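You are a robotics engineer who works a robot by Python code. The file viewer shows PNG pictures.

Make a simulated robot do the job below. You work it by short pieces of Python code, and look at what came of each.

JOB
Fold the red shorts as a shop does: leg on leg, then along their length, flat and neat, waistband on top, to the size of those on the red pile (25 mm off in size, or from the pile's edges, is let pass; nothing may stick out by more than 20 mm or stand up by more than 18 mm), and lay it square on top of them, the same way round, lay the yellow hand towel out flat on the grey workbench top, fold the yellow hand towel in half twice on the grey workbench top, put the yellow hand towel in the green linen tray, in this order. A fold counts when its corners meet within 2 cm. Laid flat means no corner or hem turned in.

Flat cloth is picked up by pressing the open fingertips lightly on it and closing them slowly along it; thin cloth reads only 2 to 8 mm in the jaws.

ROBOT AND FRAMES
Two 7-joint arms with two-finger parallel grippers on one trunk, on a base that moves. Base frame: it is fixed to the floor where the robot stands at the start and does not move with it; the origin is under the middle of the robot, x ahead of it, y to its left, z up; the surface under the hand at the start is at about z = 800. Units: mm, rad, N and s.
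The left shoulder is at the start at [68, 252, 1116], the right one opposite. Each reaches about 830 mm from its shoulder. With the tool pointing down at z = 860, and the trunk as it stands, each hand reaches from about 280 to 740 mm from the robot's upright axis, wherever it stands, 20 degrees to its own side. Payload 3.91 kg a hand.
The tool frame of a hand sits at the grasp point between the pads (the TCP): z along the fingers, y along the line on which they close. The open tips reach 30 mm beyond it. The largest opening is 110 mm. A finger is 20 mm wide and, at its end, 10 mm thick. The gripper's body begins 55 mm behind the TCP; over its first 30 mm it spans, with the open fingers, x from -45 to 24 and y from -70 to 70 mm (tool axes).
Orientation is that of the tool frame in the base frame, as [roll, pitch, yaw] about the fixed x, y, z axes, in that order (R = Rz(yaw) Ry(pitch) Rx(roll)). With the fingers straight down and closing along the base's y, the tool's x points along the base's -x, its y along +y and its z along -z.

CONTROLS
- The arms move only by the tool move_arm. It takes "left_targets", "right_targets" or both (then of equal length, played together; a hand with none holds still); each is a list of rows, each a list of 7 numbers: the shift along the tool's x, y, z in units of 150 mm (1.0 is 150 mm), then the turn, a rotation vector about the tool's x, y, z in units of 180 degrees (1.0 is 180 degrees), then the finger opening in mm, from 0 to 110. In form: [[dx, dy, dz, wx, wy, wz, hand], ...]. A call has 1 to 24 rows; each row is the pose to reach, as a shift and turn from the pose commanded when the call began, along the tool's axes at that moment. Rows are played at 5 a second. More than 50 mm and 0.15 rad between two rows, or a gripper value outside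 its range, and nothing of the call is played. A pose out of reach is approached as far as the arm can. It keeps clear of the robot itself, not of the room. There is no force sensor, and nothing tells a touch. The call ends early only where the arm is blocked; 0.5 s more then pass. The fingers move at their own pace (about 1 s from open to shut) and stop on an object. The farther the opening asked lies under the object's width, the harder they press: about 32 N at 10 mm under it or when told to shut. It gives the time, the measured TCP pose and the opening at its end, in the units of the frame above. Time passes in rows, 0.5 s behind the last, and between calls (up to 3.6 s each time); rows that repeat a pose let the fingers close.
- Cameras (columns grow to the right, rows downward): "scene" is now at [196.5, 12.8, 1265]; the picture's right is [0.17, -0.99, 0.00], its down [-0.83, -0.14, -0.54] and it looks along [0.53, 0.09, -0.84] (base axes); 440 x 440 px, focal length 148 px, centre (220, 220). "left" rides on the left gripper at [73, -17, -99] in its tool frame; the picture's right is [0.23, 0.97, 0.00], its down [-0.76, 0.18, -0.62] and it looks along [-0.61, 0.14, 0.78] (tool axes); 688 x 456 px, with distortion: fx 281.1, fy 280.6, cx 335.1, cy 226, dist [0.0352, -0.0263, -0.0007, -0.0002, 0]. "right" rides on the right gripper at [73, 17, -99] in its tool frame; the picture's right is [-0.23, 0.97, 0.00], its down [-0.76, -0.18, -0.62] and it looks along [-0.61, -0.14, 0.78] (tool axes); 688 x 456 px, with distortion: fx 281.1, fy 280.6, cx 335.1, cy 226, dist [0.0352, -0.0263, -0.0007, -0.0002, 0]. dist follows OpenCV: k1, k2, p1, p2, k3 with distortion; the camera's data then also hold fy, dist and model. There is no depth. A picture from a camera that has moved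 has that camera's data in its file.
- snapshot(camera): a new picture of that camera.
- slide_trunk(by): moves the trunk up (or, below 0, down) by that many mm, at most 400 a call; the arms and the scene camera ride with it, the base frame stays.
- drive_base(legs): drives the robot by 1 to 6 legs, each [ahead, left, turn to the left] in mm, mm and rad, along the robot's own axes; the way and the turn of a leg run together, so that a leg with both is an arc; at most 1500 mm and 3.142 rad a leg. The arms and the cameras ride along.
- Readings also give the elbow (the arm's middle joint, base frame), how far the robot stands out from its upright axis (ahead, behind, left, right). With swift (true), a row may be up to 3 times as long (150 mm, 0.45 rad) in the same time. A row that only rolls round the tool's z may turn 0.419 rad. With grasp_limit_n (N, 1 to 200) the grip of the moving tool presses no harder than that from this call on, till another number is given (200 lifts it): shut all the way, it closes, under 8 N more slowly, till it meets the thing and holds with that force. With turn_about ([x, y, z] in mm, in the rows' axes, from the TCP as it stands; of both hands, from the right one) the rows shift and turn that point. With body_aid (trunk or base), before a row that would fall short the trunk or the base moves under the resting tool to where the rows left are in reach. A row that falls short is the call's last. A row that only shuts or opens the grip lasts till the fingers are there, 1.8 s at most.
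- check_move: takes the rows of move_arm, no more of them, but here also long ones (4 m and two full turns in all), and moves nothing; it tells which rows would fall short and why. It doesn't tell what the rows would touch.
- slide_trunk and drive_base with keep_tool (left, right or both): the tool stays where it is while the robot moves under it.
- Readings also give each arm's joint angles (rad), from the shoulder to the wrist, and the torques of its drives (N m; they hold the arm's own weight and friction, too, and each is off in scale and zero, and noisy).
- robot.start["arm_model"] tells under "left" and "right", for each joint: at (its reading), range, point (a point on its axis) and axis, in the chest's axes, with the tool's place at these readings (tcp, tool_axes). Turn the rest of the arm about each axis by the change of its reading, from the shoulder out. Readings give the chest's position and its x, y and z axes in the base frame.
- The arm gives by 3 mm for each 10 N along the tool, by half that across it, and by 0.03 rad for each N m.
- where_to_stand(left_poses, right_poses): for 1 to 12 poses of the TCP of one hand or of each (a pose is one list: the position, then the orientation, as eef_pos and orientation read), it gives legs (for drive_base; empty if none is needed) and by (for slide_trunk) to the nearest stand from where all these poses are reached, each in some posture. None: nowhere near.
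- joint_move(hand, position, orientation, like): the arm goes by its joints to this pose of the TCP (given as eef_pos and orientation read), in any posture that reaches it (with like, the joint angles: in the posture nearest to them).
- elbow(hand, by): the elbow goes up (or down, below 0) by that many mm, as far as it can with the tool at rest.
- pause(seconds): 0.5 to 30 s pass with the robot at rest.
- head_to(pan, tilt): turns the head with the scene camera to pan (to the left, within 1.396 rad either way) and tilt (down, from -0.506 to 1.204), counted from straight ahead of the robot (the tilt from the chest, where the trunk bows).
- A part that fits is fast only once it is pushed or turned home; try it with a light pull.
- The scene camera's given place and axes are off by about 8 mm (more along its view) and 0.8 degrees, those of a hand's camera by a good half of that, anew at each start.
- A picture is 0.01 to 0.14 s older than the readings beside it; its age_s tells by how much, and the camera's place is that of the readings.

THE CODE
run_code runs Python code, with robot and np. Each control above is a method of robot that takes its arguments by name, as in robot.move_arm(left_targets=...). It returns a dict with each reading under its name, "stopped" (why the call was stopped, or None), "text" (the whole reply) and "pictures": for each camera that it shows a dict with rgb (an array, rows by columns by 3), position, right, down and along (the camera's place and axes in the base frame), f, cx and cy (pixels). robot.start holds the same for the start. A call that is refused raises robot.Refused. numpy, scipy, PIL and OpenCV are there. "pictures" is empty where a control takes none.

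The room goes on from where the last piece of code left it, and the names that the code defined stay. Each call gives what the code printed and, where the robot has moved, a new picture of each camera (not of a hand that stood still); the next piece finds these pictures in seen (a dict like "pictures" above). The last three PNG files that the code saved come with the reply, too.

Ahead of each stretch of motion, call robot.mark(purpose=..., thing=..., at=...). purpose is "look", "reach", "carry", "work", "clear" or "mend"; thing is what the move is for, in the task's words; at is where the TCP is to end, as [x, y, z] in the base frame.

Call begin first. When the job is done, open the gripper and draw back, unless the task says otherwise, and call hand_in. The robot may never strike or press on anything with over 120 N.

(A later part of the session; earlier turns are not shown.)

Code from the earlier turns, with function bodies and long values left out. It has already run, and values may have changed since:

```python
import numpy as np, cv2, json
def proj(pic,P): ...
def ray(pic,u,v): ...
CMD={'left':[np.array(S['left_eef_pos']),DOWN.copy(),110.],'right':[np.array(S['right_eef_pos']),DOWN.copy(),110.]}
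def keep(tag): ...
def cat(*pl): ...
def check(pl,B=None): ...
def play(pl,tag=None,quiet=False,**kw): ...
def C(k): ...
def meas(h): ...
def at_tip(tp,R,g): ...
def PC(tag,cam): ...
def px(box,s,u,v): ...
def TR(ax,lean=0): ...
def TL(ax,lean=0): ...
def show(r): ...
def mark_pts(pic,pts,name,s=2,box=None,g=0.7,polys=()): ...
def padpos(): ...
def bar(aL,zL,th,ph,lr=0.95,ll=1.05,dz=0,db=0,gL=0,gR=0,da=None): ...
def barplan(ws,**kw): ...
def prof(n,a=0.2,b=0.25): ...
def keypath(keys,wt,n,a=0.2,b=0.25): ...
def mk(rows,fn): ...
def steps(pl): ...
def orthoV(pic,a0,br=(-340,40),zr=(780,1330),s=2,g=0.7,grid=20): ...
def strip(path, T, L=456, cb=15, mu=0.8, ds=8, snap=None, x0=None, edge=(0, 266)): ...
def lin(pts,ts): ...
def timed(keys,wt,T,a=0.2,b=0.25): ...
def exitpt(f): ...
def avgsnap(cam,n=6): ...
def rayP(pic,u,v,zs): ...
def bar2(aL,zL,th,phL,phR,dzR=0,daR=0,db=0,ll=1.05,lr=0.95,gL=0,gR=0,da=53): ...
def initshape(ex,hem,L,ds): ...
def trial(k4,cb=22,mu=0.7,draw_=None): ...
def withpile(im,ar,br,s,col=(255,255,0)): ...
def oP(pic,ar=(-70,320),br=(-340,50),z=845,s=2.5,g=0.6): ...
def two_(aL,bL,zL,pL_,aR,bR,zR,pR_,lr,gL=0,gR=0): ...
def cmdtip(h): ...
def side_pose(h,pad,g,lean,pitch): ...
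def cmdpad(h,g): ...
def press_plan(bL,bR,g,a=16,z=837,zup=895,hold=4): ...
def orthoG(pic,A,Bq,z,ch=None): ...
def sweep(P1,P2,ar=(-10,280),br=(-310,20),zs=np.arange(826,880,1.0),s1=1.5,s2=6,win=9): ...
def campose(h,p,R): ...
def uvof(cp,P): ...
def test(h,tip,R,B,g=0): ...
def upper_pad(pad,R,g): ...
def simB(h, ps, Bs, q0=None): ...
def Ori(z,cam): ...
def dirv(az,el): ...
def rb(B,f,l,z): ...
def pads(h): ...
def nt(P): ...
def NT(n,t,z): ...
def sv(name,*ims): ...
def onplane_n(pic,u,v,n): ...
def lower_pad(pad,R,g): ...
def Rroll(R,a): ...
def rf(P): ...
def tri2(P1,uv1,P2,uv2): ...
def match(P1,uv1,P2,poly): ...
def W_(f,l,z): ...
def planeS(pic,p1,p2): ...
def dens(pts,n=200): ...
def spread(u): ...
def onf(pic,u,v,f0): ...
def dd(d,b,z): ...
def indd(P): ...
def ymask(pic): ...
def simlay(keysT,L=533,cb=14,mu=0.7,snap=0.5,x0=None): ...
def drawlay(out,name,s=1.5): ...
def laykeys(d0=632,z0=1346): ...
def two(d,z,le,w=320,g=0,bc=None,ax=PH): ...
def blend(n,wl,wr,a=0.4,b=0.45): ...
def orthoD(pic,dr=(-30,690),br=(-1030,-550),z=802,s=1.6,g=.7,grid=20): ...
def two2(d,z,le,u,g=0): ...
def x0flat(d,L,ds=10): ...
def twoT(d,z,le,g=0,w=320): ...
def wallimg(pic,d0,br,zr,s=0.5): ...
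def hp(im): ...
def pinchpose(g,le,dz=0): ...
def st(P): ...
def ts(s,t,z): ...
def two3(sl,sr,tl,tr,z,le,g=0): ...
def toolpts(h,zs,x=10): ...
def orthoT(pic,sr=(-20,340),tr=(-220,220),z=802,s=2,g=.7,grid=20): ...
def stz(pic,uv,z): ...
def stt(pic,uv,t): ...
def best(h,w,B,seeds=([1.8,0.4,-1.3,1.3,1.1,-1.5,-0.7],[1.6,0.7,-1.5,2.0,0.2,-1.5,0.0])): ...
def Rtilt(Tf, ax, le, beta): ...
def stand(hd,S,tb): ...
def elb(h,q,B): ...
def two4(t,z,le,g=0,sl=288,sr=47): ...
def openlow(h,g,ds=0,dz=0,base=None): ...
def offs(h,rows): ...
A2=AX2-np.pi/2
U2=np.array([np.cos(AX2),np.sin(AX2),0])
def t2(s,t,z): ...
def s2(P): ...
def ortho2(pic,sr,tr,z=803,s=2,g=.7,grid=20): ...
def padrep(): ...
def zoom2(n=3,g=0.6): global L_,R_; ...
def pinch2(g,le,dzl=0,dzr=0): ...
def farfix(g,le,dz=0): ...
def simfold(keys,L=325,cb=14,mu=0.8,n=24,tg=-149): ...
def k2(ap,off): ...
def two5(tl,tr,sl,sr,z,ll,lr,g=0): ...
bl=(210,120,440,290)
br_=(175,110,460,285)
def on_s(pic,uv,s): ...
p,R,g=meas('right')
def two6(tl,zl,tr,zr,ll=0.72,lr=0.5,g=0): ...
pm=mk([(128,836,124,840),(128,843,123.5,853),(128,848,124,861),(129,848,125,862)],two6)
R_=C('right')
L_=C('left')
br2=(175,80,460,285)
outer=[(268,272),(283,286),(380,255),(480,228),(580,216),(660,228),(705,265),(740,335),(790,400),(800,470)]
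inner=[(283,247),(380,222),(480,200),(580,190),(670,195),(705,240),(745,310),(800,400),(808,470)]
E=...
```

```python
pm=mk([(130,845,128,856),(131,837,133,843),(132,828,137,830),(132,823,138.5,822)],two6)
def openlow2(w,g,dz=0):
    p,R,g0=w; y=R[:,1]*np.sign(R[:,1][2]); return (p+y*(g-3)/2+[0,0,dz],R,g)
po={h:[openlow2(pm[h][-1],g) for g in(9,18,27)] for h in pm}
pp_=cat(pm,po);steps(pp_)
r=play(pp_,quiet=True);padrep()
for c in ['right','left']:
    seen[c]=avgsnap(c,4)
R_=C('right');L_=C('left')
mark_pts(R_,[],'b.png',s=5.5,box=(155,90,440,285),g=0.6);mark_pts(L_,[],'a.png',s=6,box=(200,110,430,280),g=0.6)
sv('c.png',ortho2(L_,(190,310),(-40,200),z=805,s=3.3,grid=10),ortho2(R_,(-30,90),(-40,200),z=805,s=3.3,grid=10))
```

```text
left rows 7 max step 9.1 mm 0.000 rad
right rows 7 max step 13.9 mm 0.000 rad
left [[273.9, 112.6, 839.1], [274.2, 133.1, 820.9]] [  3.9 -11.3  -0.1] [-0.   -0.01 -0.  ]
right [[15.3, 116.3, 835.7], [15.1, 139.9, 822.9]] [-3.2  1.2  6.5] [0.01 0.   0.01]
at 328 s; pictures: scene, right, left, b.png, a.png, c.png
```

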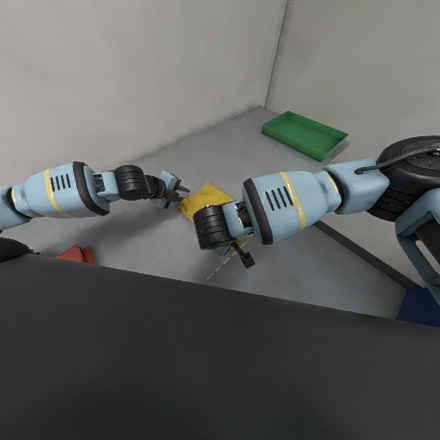

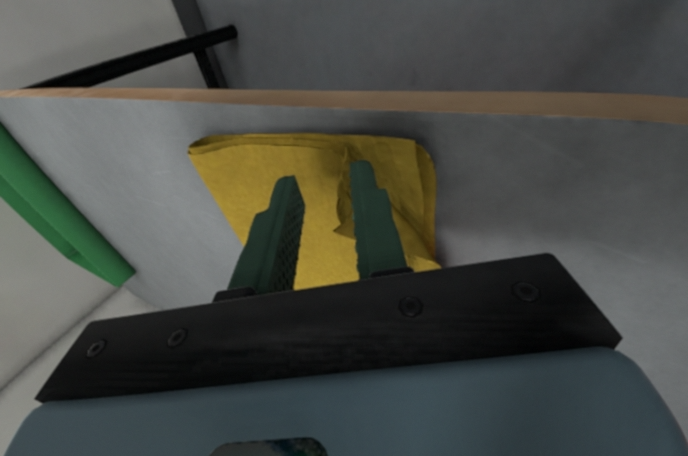

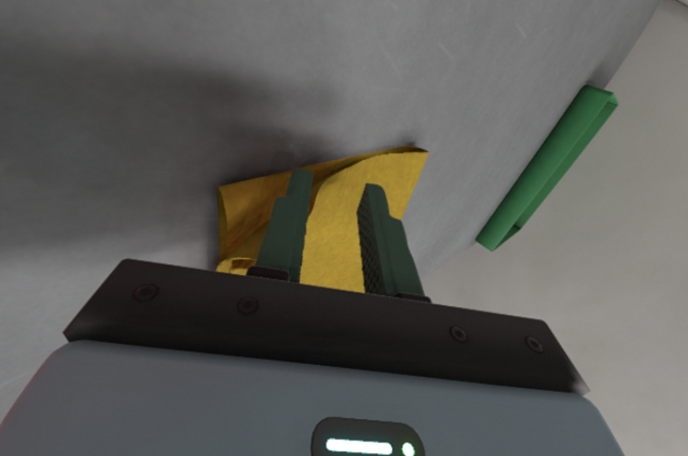

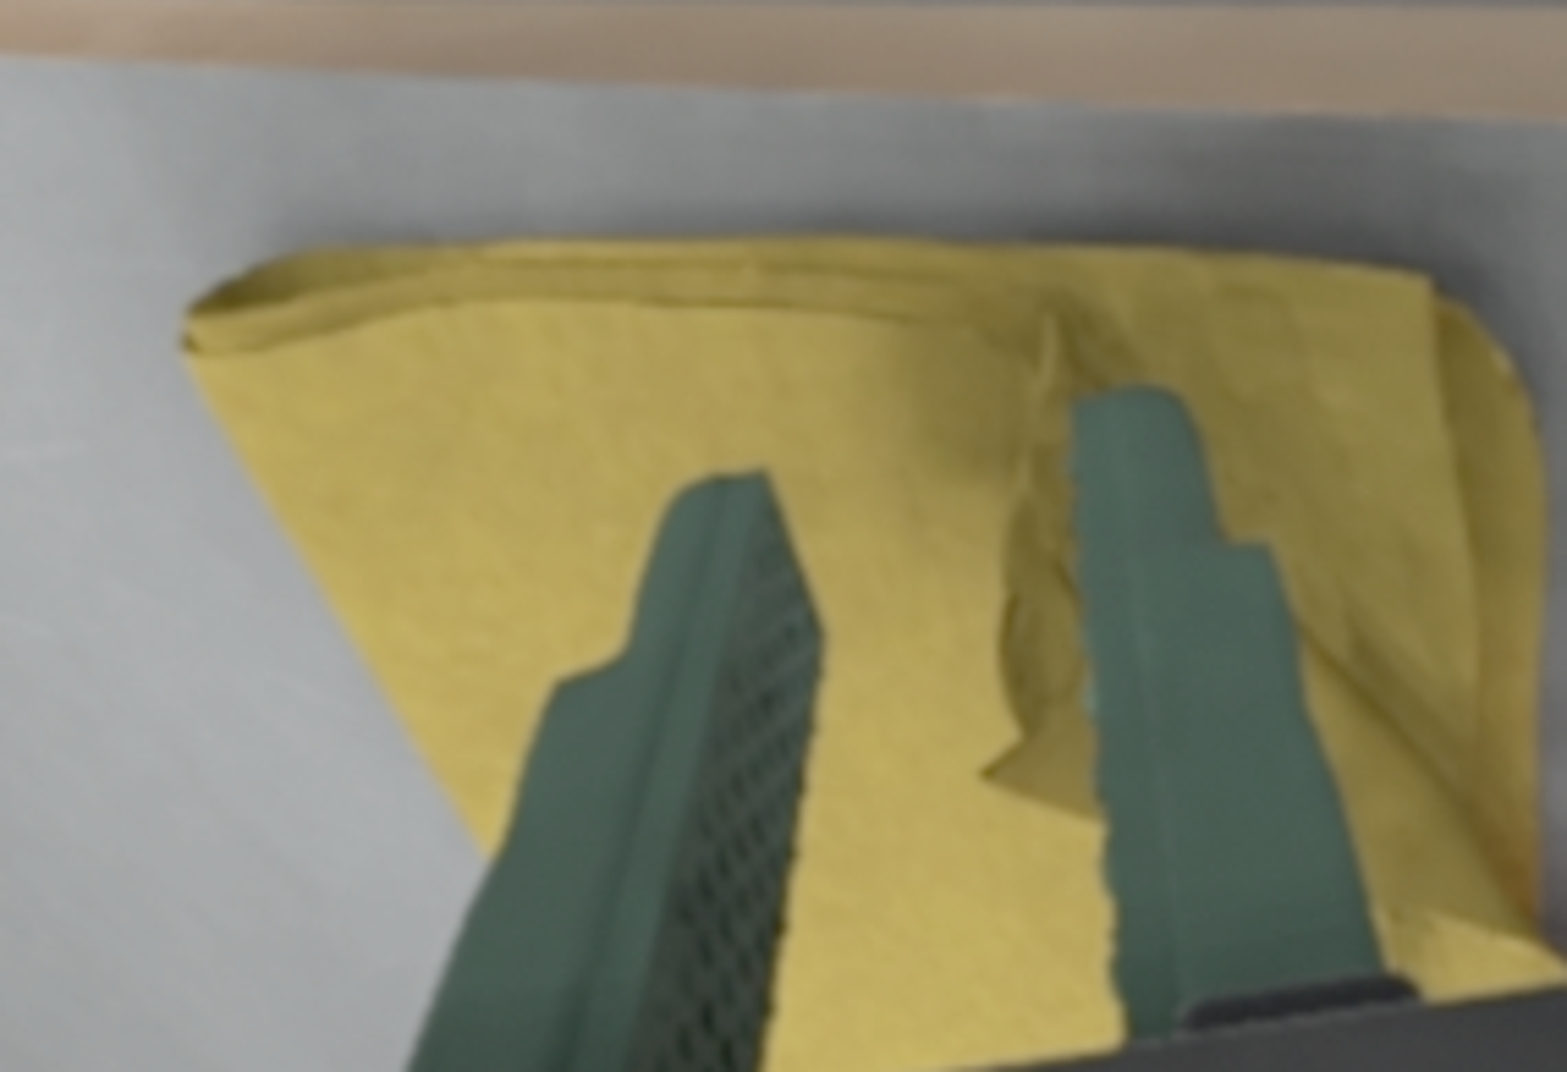

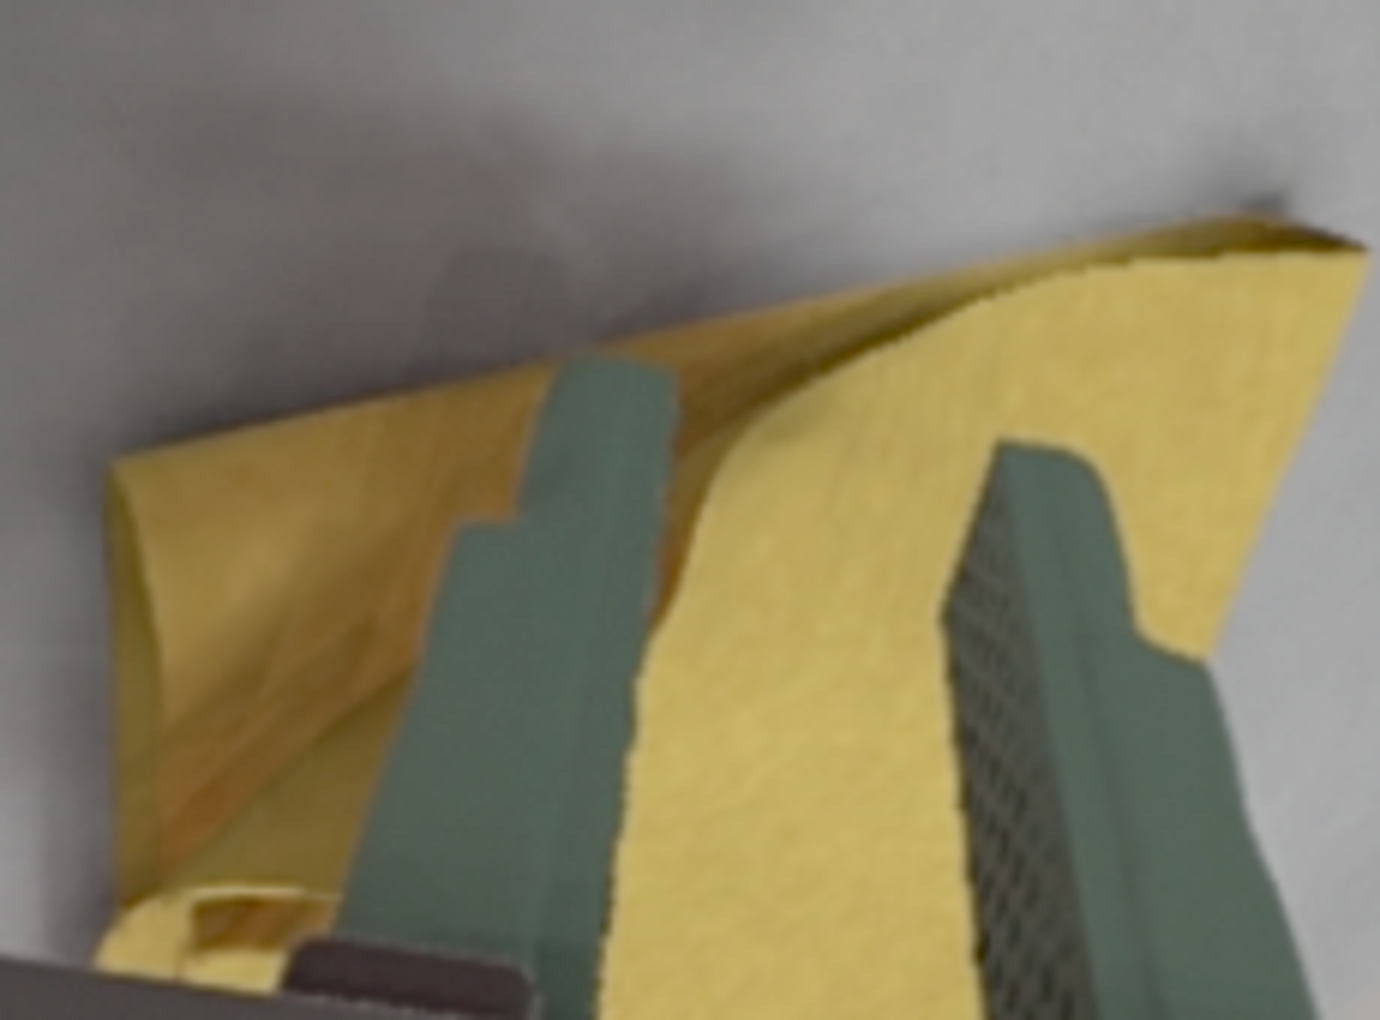

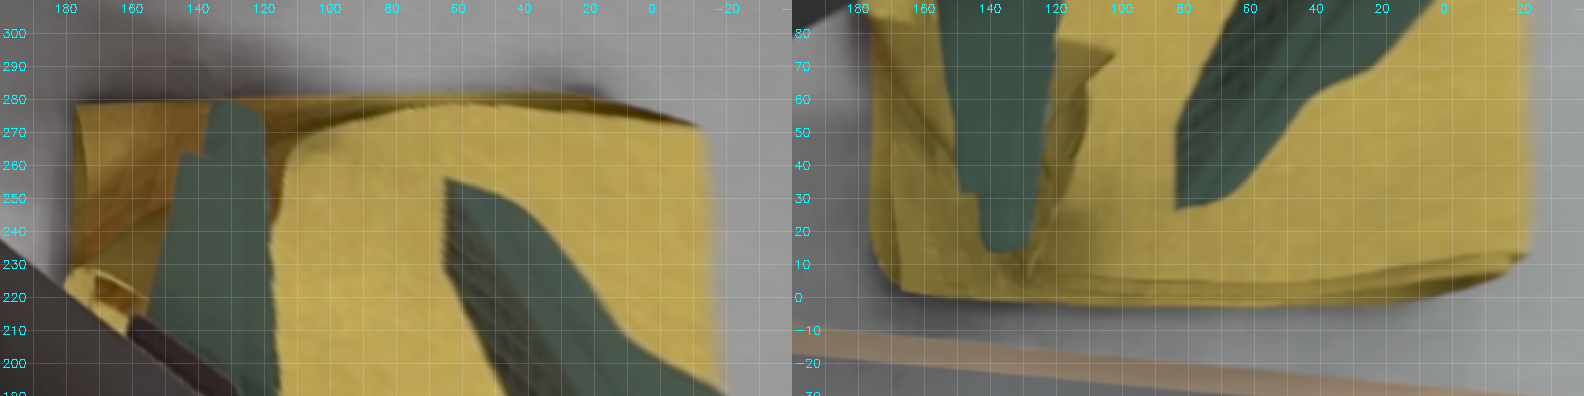

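```python
l0=s2(CMD['left'][0]+30*CMD['left'][1][:,2]);r0=s2(CMD['right'][0]+30*CMD['right'][1][:,2]);print(l0,r0)
def two7(sl,tl,zl,ll,sr,tr,zr,lr,g): return at_tip(t2(sl,tl,zl),TL(A2,ll),g),at_tip(t2(sr,tr,zr),TR(A2,lr),g)
kW=[(*l0,0.72,*r0,0.5,27),(277,140,830,0.72,12,145,828,0.48,27),(286,158,833,0.66,1,163,832,0.4,28),(290,174,845,0.5,-4,176,845,0.28,34),(282,180,864,0.33,4,178,862,0.18,42),(272,178,872,0.22,12,174,870,0.14,46)]
pw=mk(keypath(kW,(.5,.5,.5,0,.5,.5,.5,0,0),10,0.3,0.3),two7);steps(pw);check(pw)
robot.mark(purpose='clear',thing='yellow hand towel',at=[float(x) for x in pw['left'][-1][0]])
r=play(pw,quiet=True);padrep()
for c in ['right','left','scene']:
    seen[c]=avgsnap(c,6)
keep('f2done')
R_=C('right');L_=C('left');S_=C('scene')
sv('a.png',ortho2(L_,(190,310),(100,220),z=807,s=6,grid=10),ortho2(R_,(-30,90),(100,220),z=807,s=6,grid=10))
```

```text
[273.  123.  830.9] [ 16.  128.  827.8]
left rows 10 max step 12.7 mm 0.105 rad
right rows 10 max step 11.6 mm 0.074 rad
rows 10 | every row is in reach
left [[271.2, 155.1, 876.1], [271.4, 199.1, 866.2]] [-0.1  2.1  7.6] [ 0.   -0.01 -0.  ]
right [[11.4, 150.9, 875.1], [11.1, 196.3, 869.1]] [-4.3  0.3  7. ] [0.01 0.   0.01]
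at 330 s; pictures: scene, right, left, a.png
```

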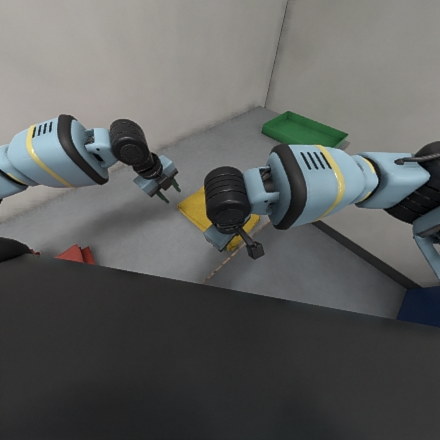

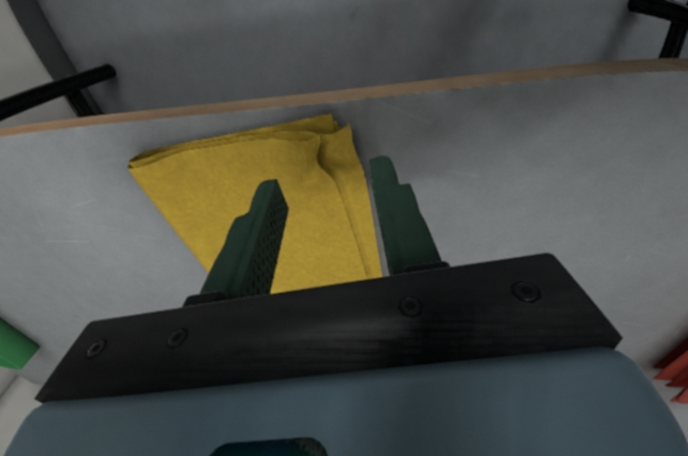

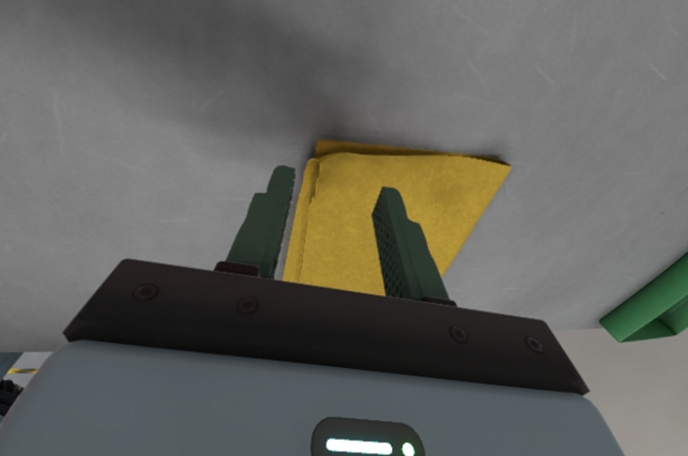

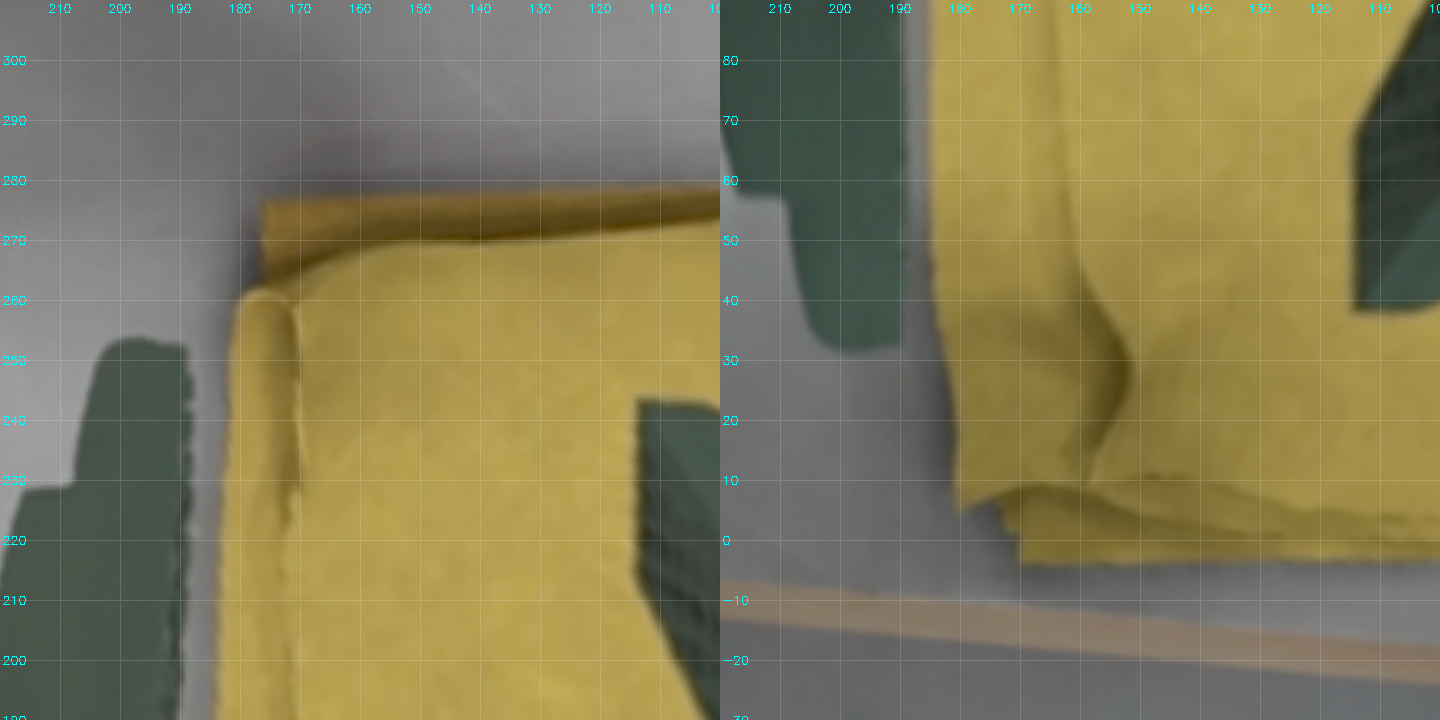

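```python
seen['right']=avgsnap('right',10);seen['left']=avgsnap('left',10);seen['scene']=avgsnap('scene',10)
R_=C('right');L_=C('left');S_=C('scene');keep('f2done')
br_=(270,100,390,220);bl=(280,125,400,245)
mark_pts(R_,[],'a.png',s=10,box=br_,g=0.7);mark_pts(L_,[],'b.png',s=10,box=bl,g=0.7)
mark_pts(S_,[],'c.png',s=14,box=(170,175,260,260),g=0.8)
print(s2(R_['position']),s2(L_['position']),s2(S_['position']))
```

```text
[-60.2 210.9 996.3] [349.9 223.  995.5] [ -90.5  326.9 1268.9]
at 330 s; pictures: a.png, b.png, c.png
```

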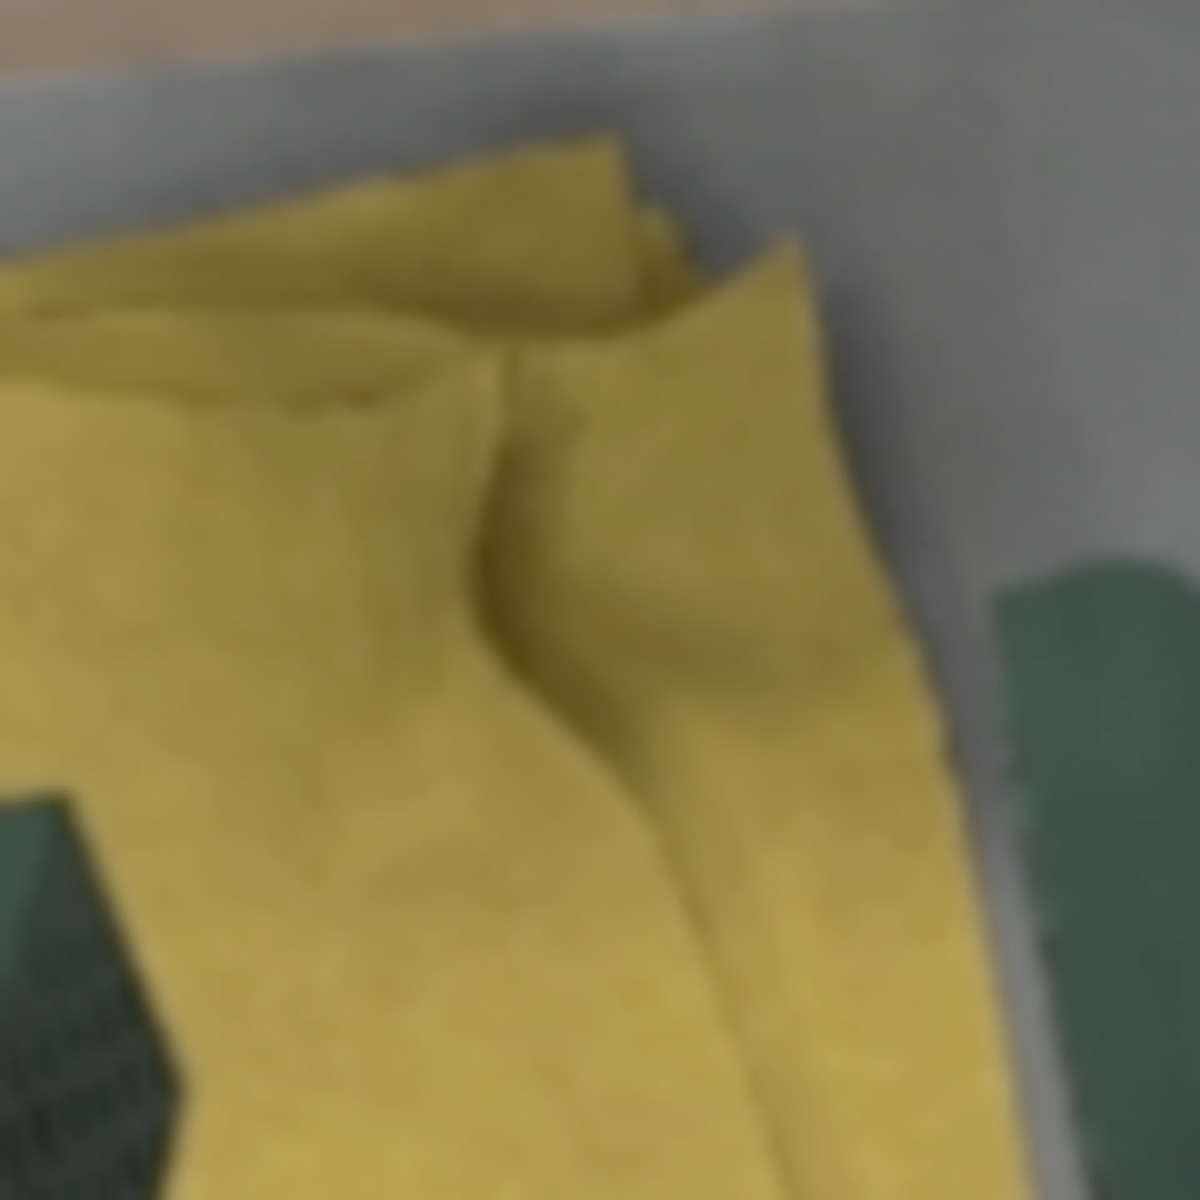

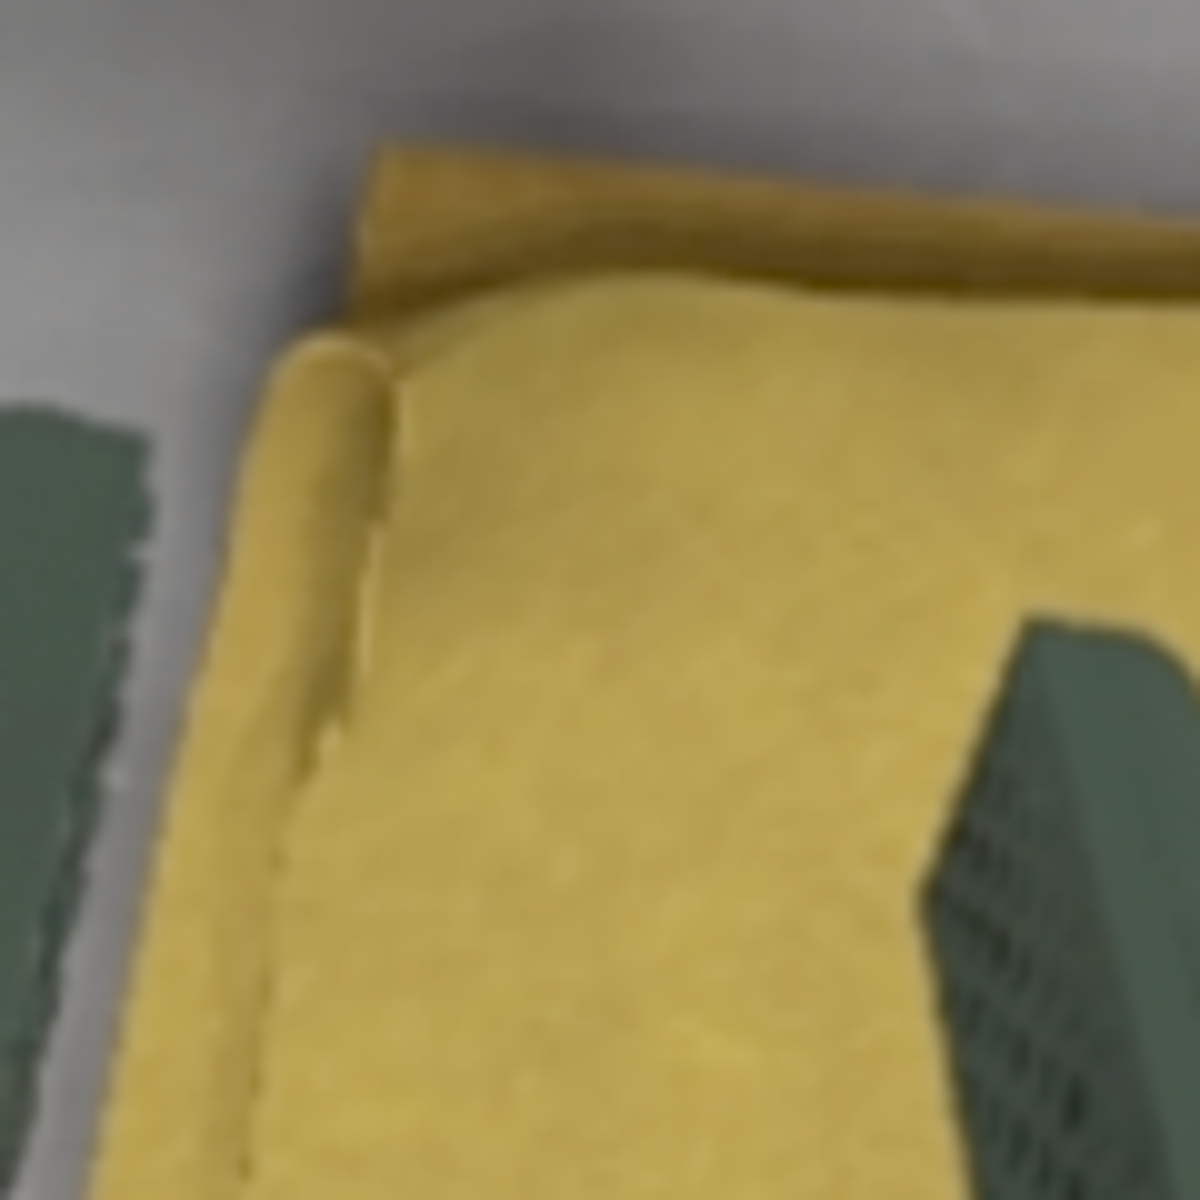

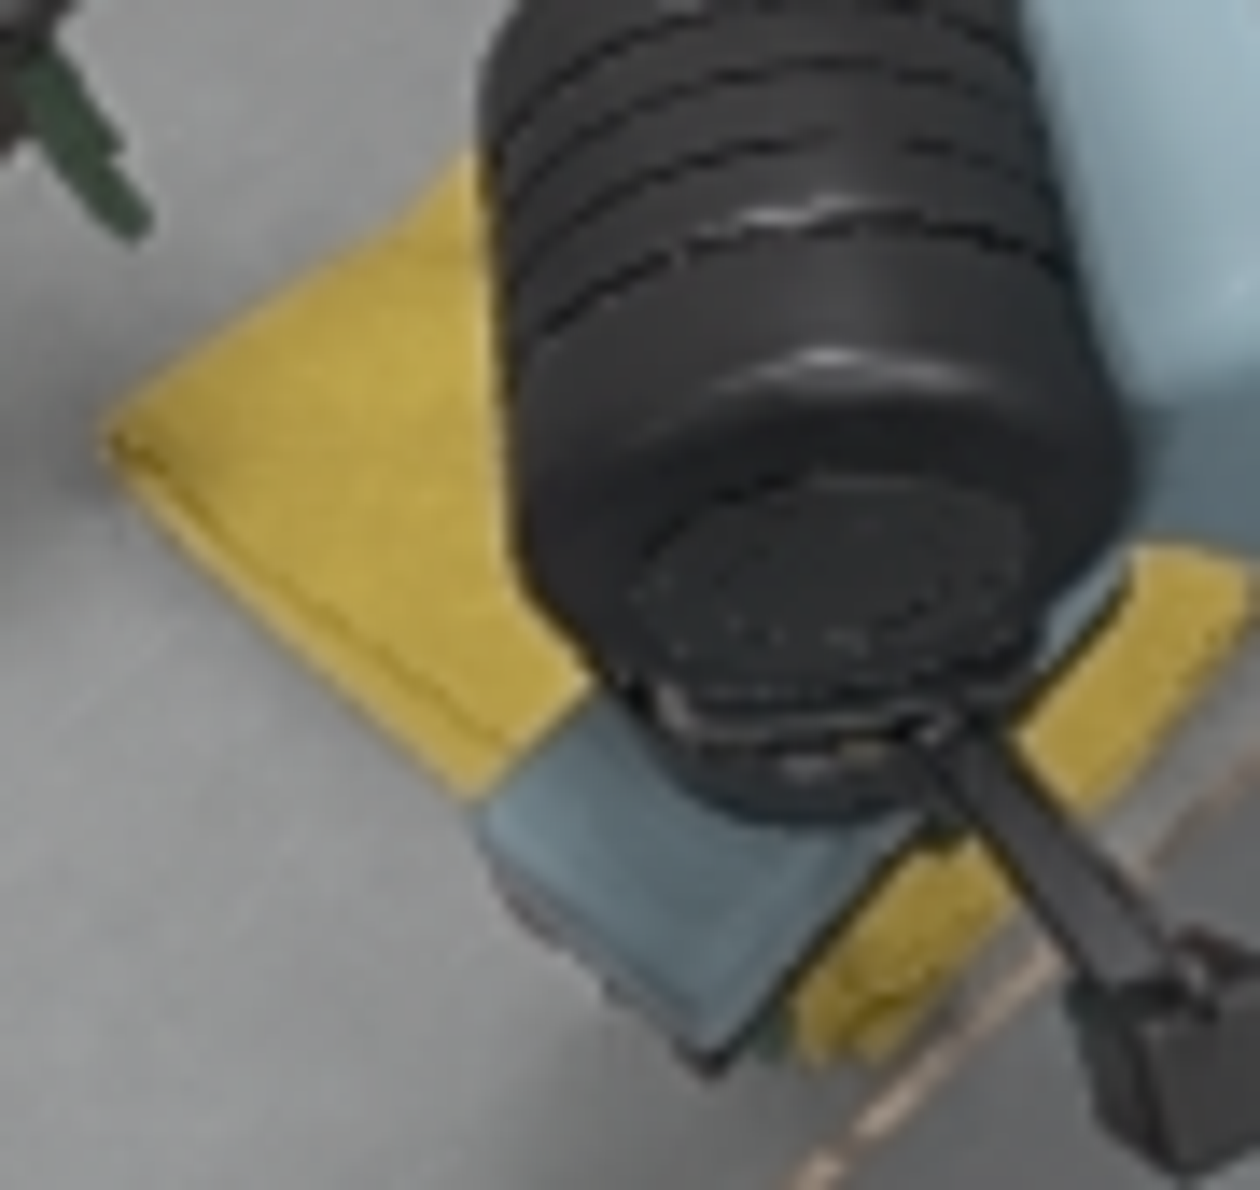

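```python
wl=at_tip(t2(264,166,846),TL(A2,0.02),46);wr=at_tip(t2(26,157,842),TR(A2,-0.04),32)
pv=blend(5,wl,wr,0.3,0.5);steps(pv);check(pv)
robot.mark(purpose='mend',thing='yellow hand towel',at=[float(x) for x in wr[0]])
r=play(pv,quiet=True);padrep()
seen['right']=avgsnap('right',10);seen['left']=avgsnap('left',10)
R_=C('right');L_=C('left');keep('v2')
print(s2(R_['position']),s2(L_['position']))
br3=(290,105,430,245);bl3=(260,120,400,260)
mark_pts(R_,[],'a.png',s=9,box=br3,g=0.7);mark_pts(L_,[],'b.png',s=9,box=bl3,g=0.7)
```

```text
left rows 5 max step 9.0 mm 0.056 rad
right rows 5 max step 10.7 mm 0.050 rad
rows 5 | every row is in reach
left [[264.5, 143.3, 846.1], [264.5, 188.4, 844.9]] [ 1.9 -2.8  3.4] [-0.   -0.02  0.  ]
right [[25.4, 171.9, 843.8], [25.7, 139.9, 842.3]] [-3.1  0.5  4.7] [ 0.01 -0.    0.01]
[-45.2 169.1 971.3] [341.2 186.4 975.6]
at 332 s; pictures: scene, right, left, a.png, b.png
```

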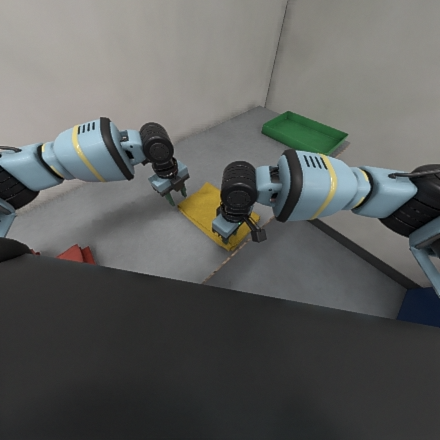

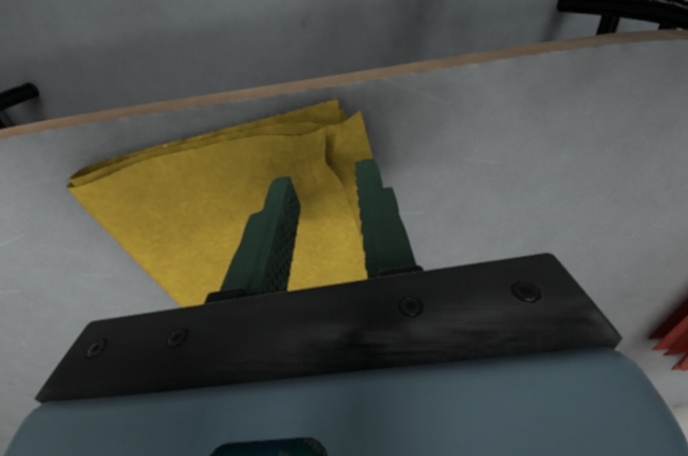

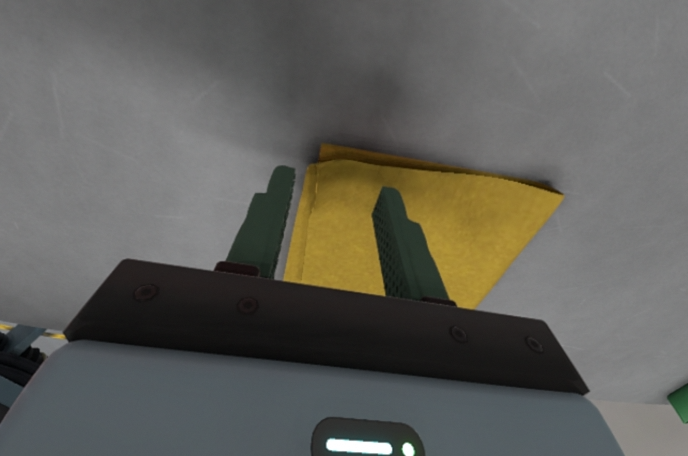

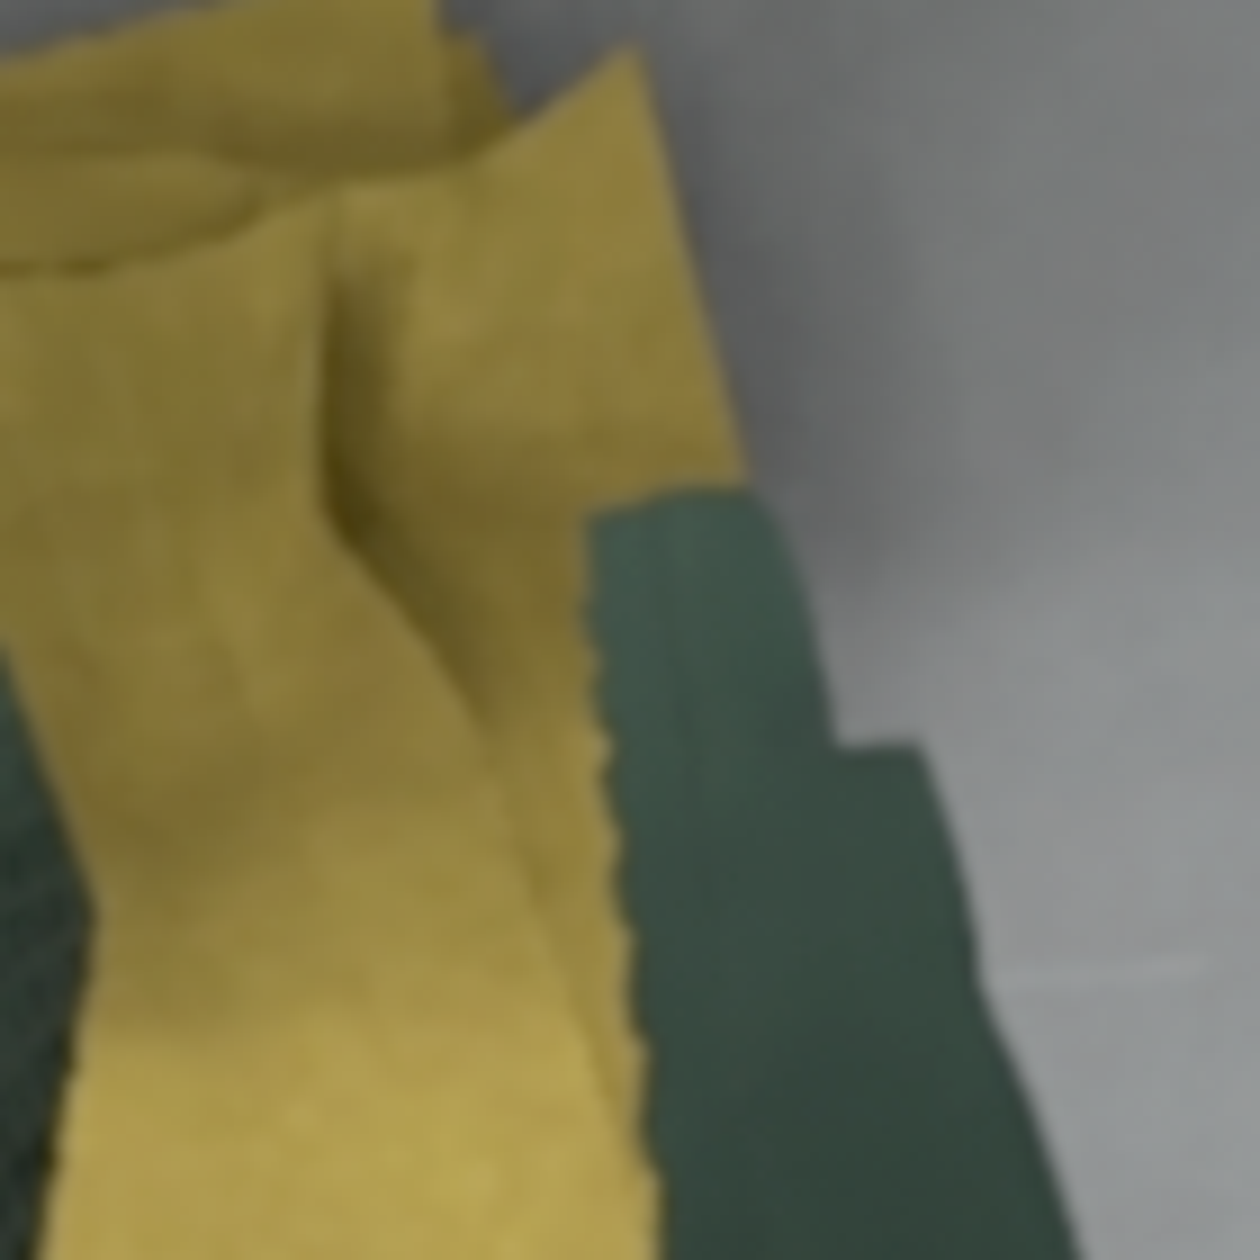

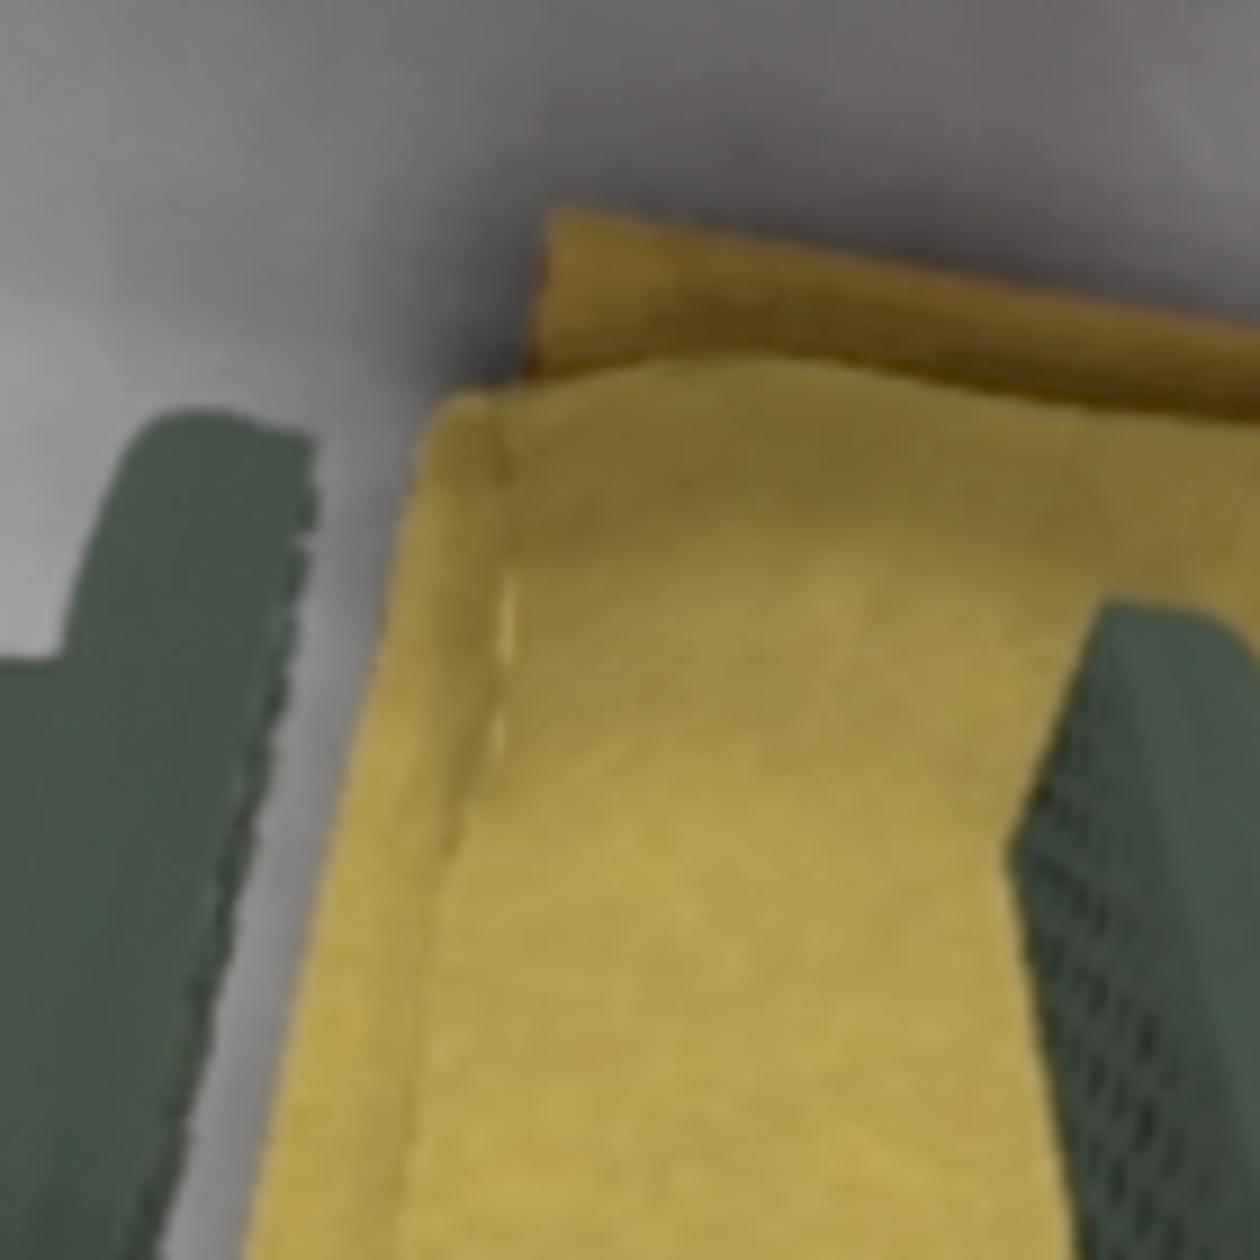

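```python
R1=PC('f2done','right');R2=PC('v2','right');L1=PC('f2done','left');L2=PC('v2','left')
def tR(a,b): 
    P,e=tri2(R1,px(br_,10,*a),R2,px(br3,9,*b));return s2(P).tolist(),round(e,1)
def tL(a,b): 
    P,e=tri2(L1,px(bl,10,*a),L2,px(bl3,9,*b));return s2(P).tolist(),round(e,1)
print('C',tR((800,230),(638,42)),'A',tR((658,205),(472,35)),'B',tR((500,350),(333,190)),'D',tR((617,133),(435,-48)))
def curve_match(P1,c1,P2,c2):
    cc=dens(c2,300);out=[]
    for uv in c1:
        res=[tri2(P1,uv,P2,c) for c in cc];e=np.array([x[1] for x in res]);i=e.argmin();out.append((s2(res[i][0]).tolist(),round(e[i],1)))
    return out
lip1=[px(br_,10,*a) for a in[(497,400),(487,480),(474,560),(478,620),(510,675),(580,740),(640,800),(700,930),(760,1110)]]
lip2=[px(br3,9,*a) for a in[(333,190),(328,290),(322,400),(322,500),(345,555),(420,630),(480,720),(540,910),(610,1090)]]
for o in curve_match(R1,lip1,R2,lip2): print('lip',o)
e1=[px(br_,10,*a) for a in[(812,310),(830,410),(870,550)]];e2=[px(br3,9,*a) for a in[(638,42),(690,260),(745,480)]]
for o in curve_match(R1,e1,R2,e2): print('C edge',o)
print('far low',tL((383,143),(555,207)),'far up',tL((325,338),(465,395)))
e1=[px(bl,10,*a) for a in[(245,460),(200,660),(150,890),(105,1120)]];e2=[px(bl3,9,*a) for a in[(425,450),(385,610),(335,820),(290,1030),(248,1250)]]
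for o in curve_match(L1,e1,L2,e2): print('far inner edge',o)
e1=[px(bl,10,*a) for a in[(402,420),(375,560),(345,730),(280,870),(255,1100)]];e2=[px(bl3,9,*a) for a in[(500,420),(513,470),(505,620),(493,750),(450,870),(420,1000),(400,1250)]]
for o in curve_match(L1,e1,L2,e2): print('far outer edge',o)
sv('a.png',mark_pts(R1,[],None,s=10,box=(120,125,200,200),g=0.7),mark_pts(R2,[],None,s=10,box=(60,145,140,220),g=0.7))
```

```text
C ([5.7, 180.5, 803.2], np.float64(0.0)) A ([3.9, 170.3, 798.6], np.float64(0.3)) B ([7.5, 159.8, 810.7], np.float64(0.1)) D ([-2.1, 169.0, 800.7], np.float64(0.2))
lip ([10.7, 158.8, 811.4], np.float64(0.1))
lip ([15.1, 157.4, 814.0], np.float64(0.1))
lip ([18.9, 156.1, 818.1], np.float64(0.0))
lip ([23.8, 154.9, 817.2], np.float64(0.0))
lip ([30.4, 154.8, 813.1], np.float64(0.1))
lip ([38.1, 157.8, 810.0], np.float64(0.0))
lip ([47.2, 159.6, 803.9], np.float64(0.0))
lip ([61.1, 161.2, 801.9], np.float64(0.1))
lip ([78.4, 163.0, 804.1], np.float64(0.1))
C edge ([10.2, 180.7, 806.0], np.float64(0.0))
C edge ([16.4, 181.0, 808.6], np.float64(0.0))
C edge ([27.1, 182.0, 808.5], np.float64(0.0))
far low ([275.9, 175.4, 805.3], np.float64(0.2)) far up ([265.7, 179.5, 815.9], np.float64(0.0))
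far inner edge ([250.7, 181.5, 806.3], np.float64(0.0))
far inner edge ([233.2, 182.5, 806.8], np.float64(0.1))
far inner edge ([210.3, 183.4, 806.9], np.float64(0.1))
far inner edge ([184.2, 183.9, 806.2], np.float64(0.1))
far outer edge ([265.6, 175.9, 826.9], np.float64(0.1))
far outer edge ([251.1, 174.0, 820.5], np.float64(0.0))
far outer edge ([235.9, 173.4, 819.7], np.float64(0.0))
far outer edge ([214.8, 173.4, 809.1], np.float64(0.1))
far outer edge ([190.3, 171.7, 810.0], np.float64(0.1))
at 332 s; pictures: a.png
```

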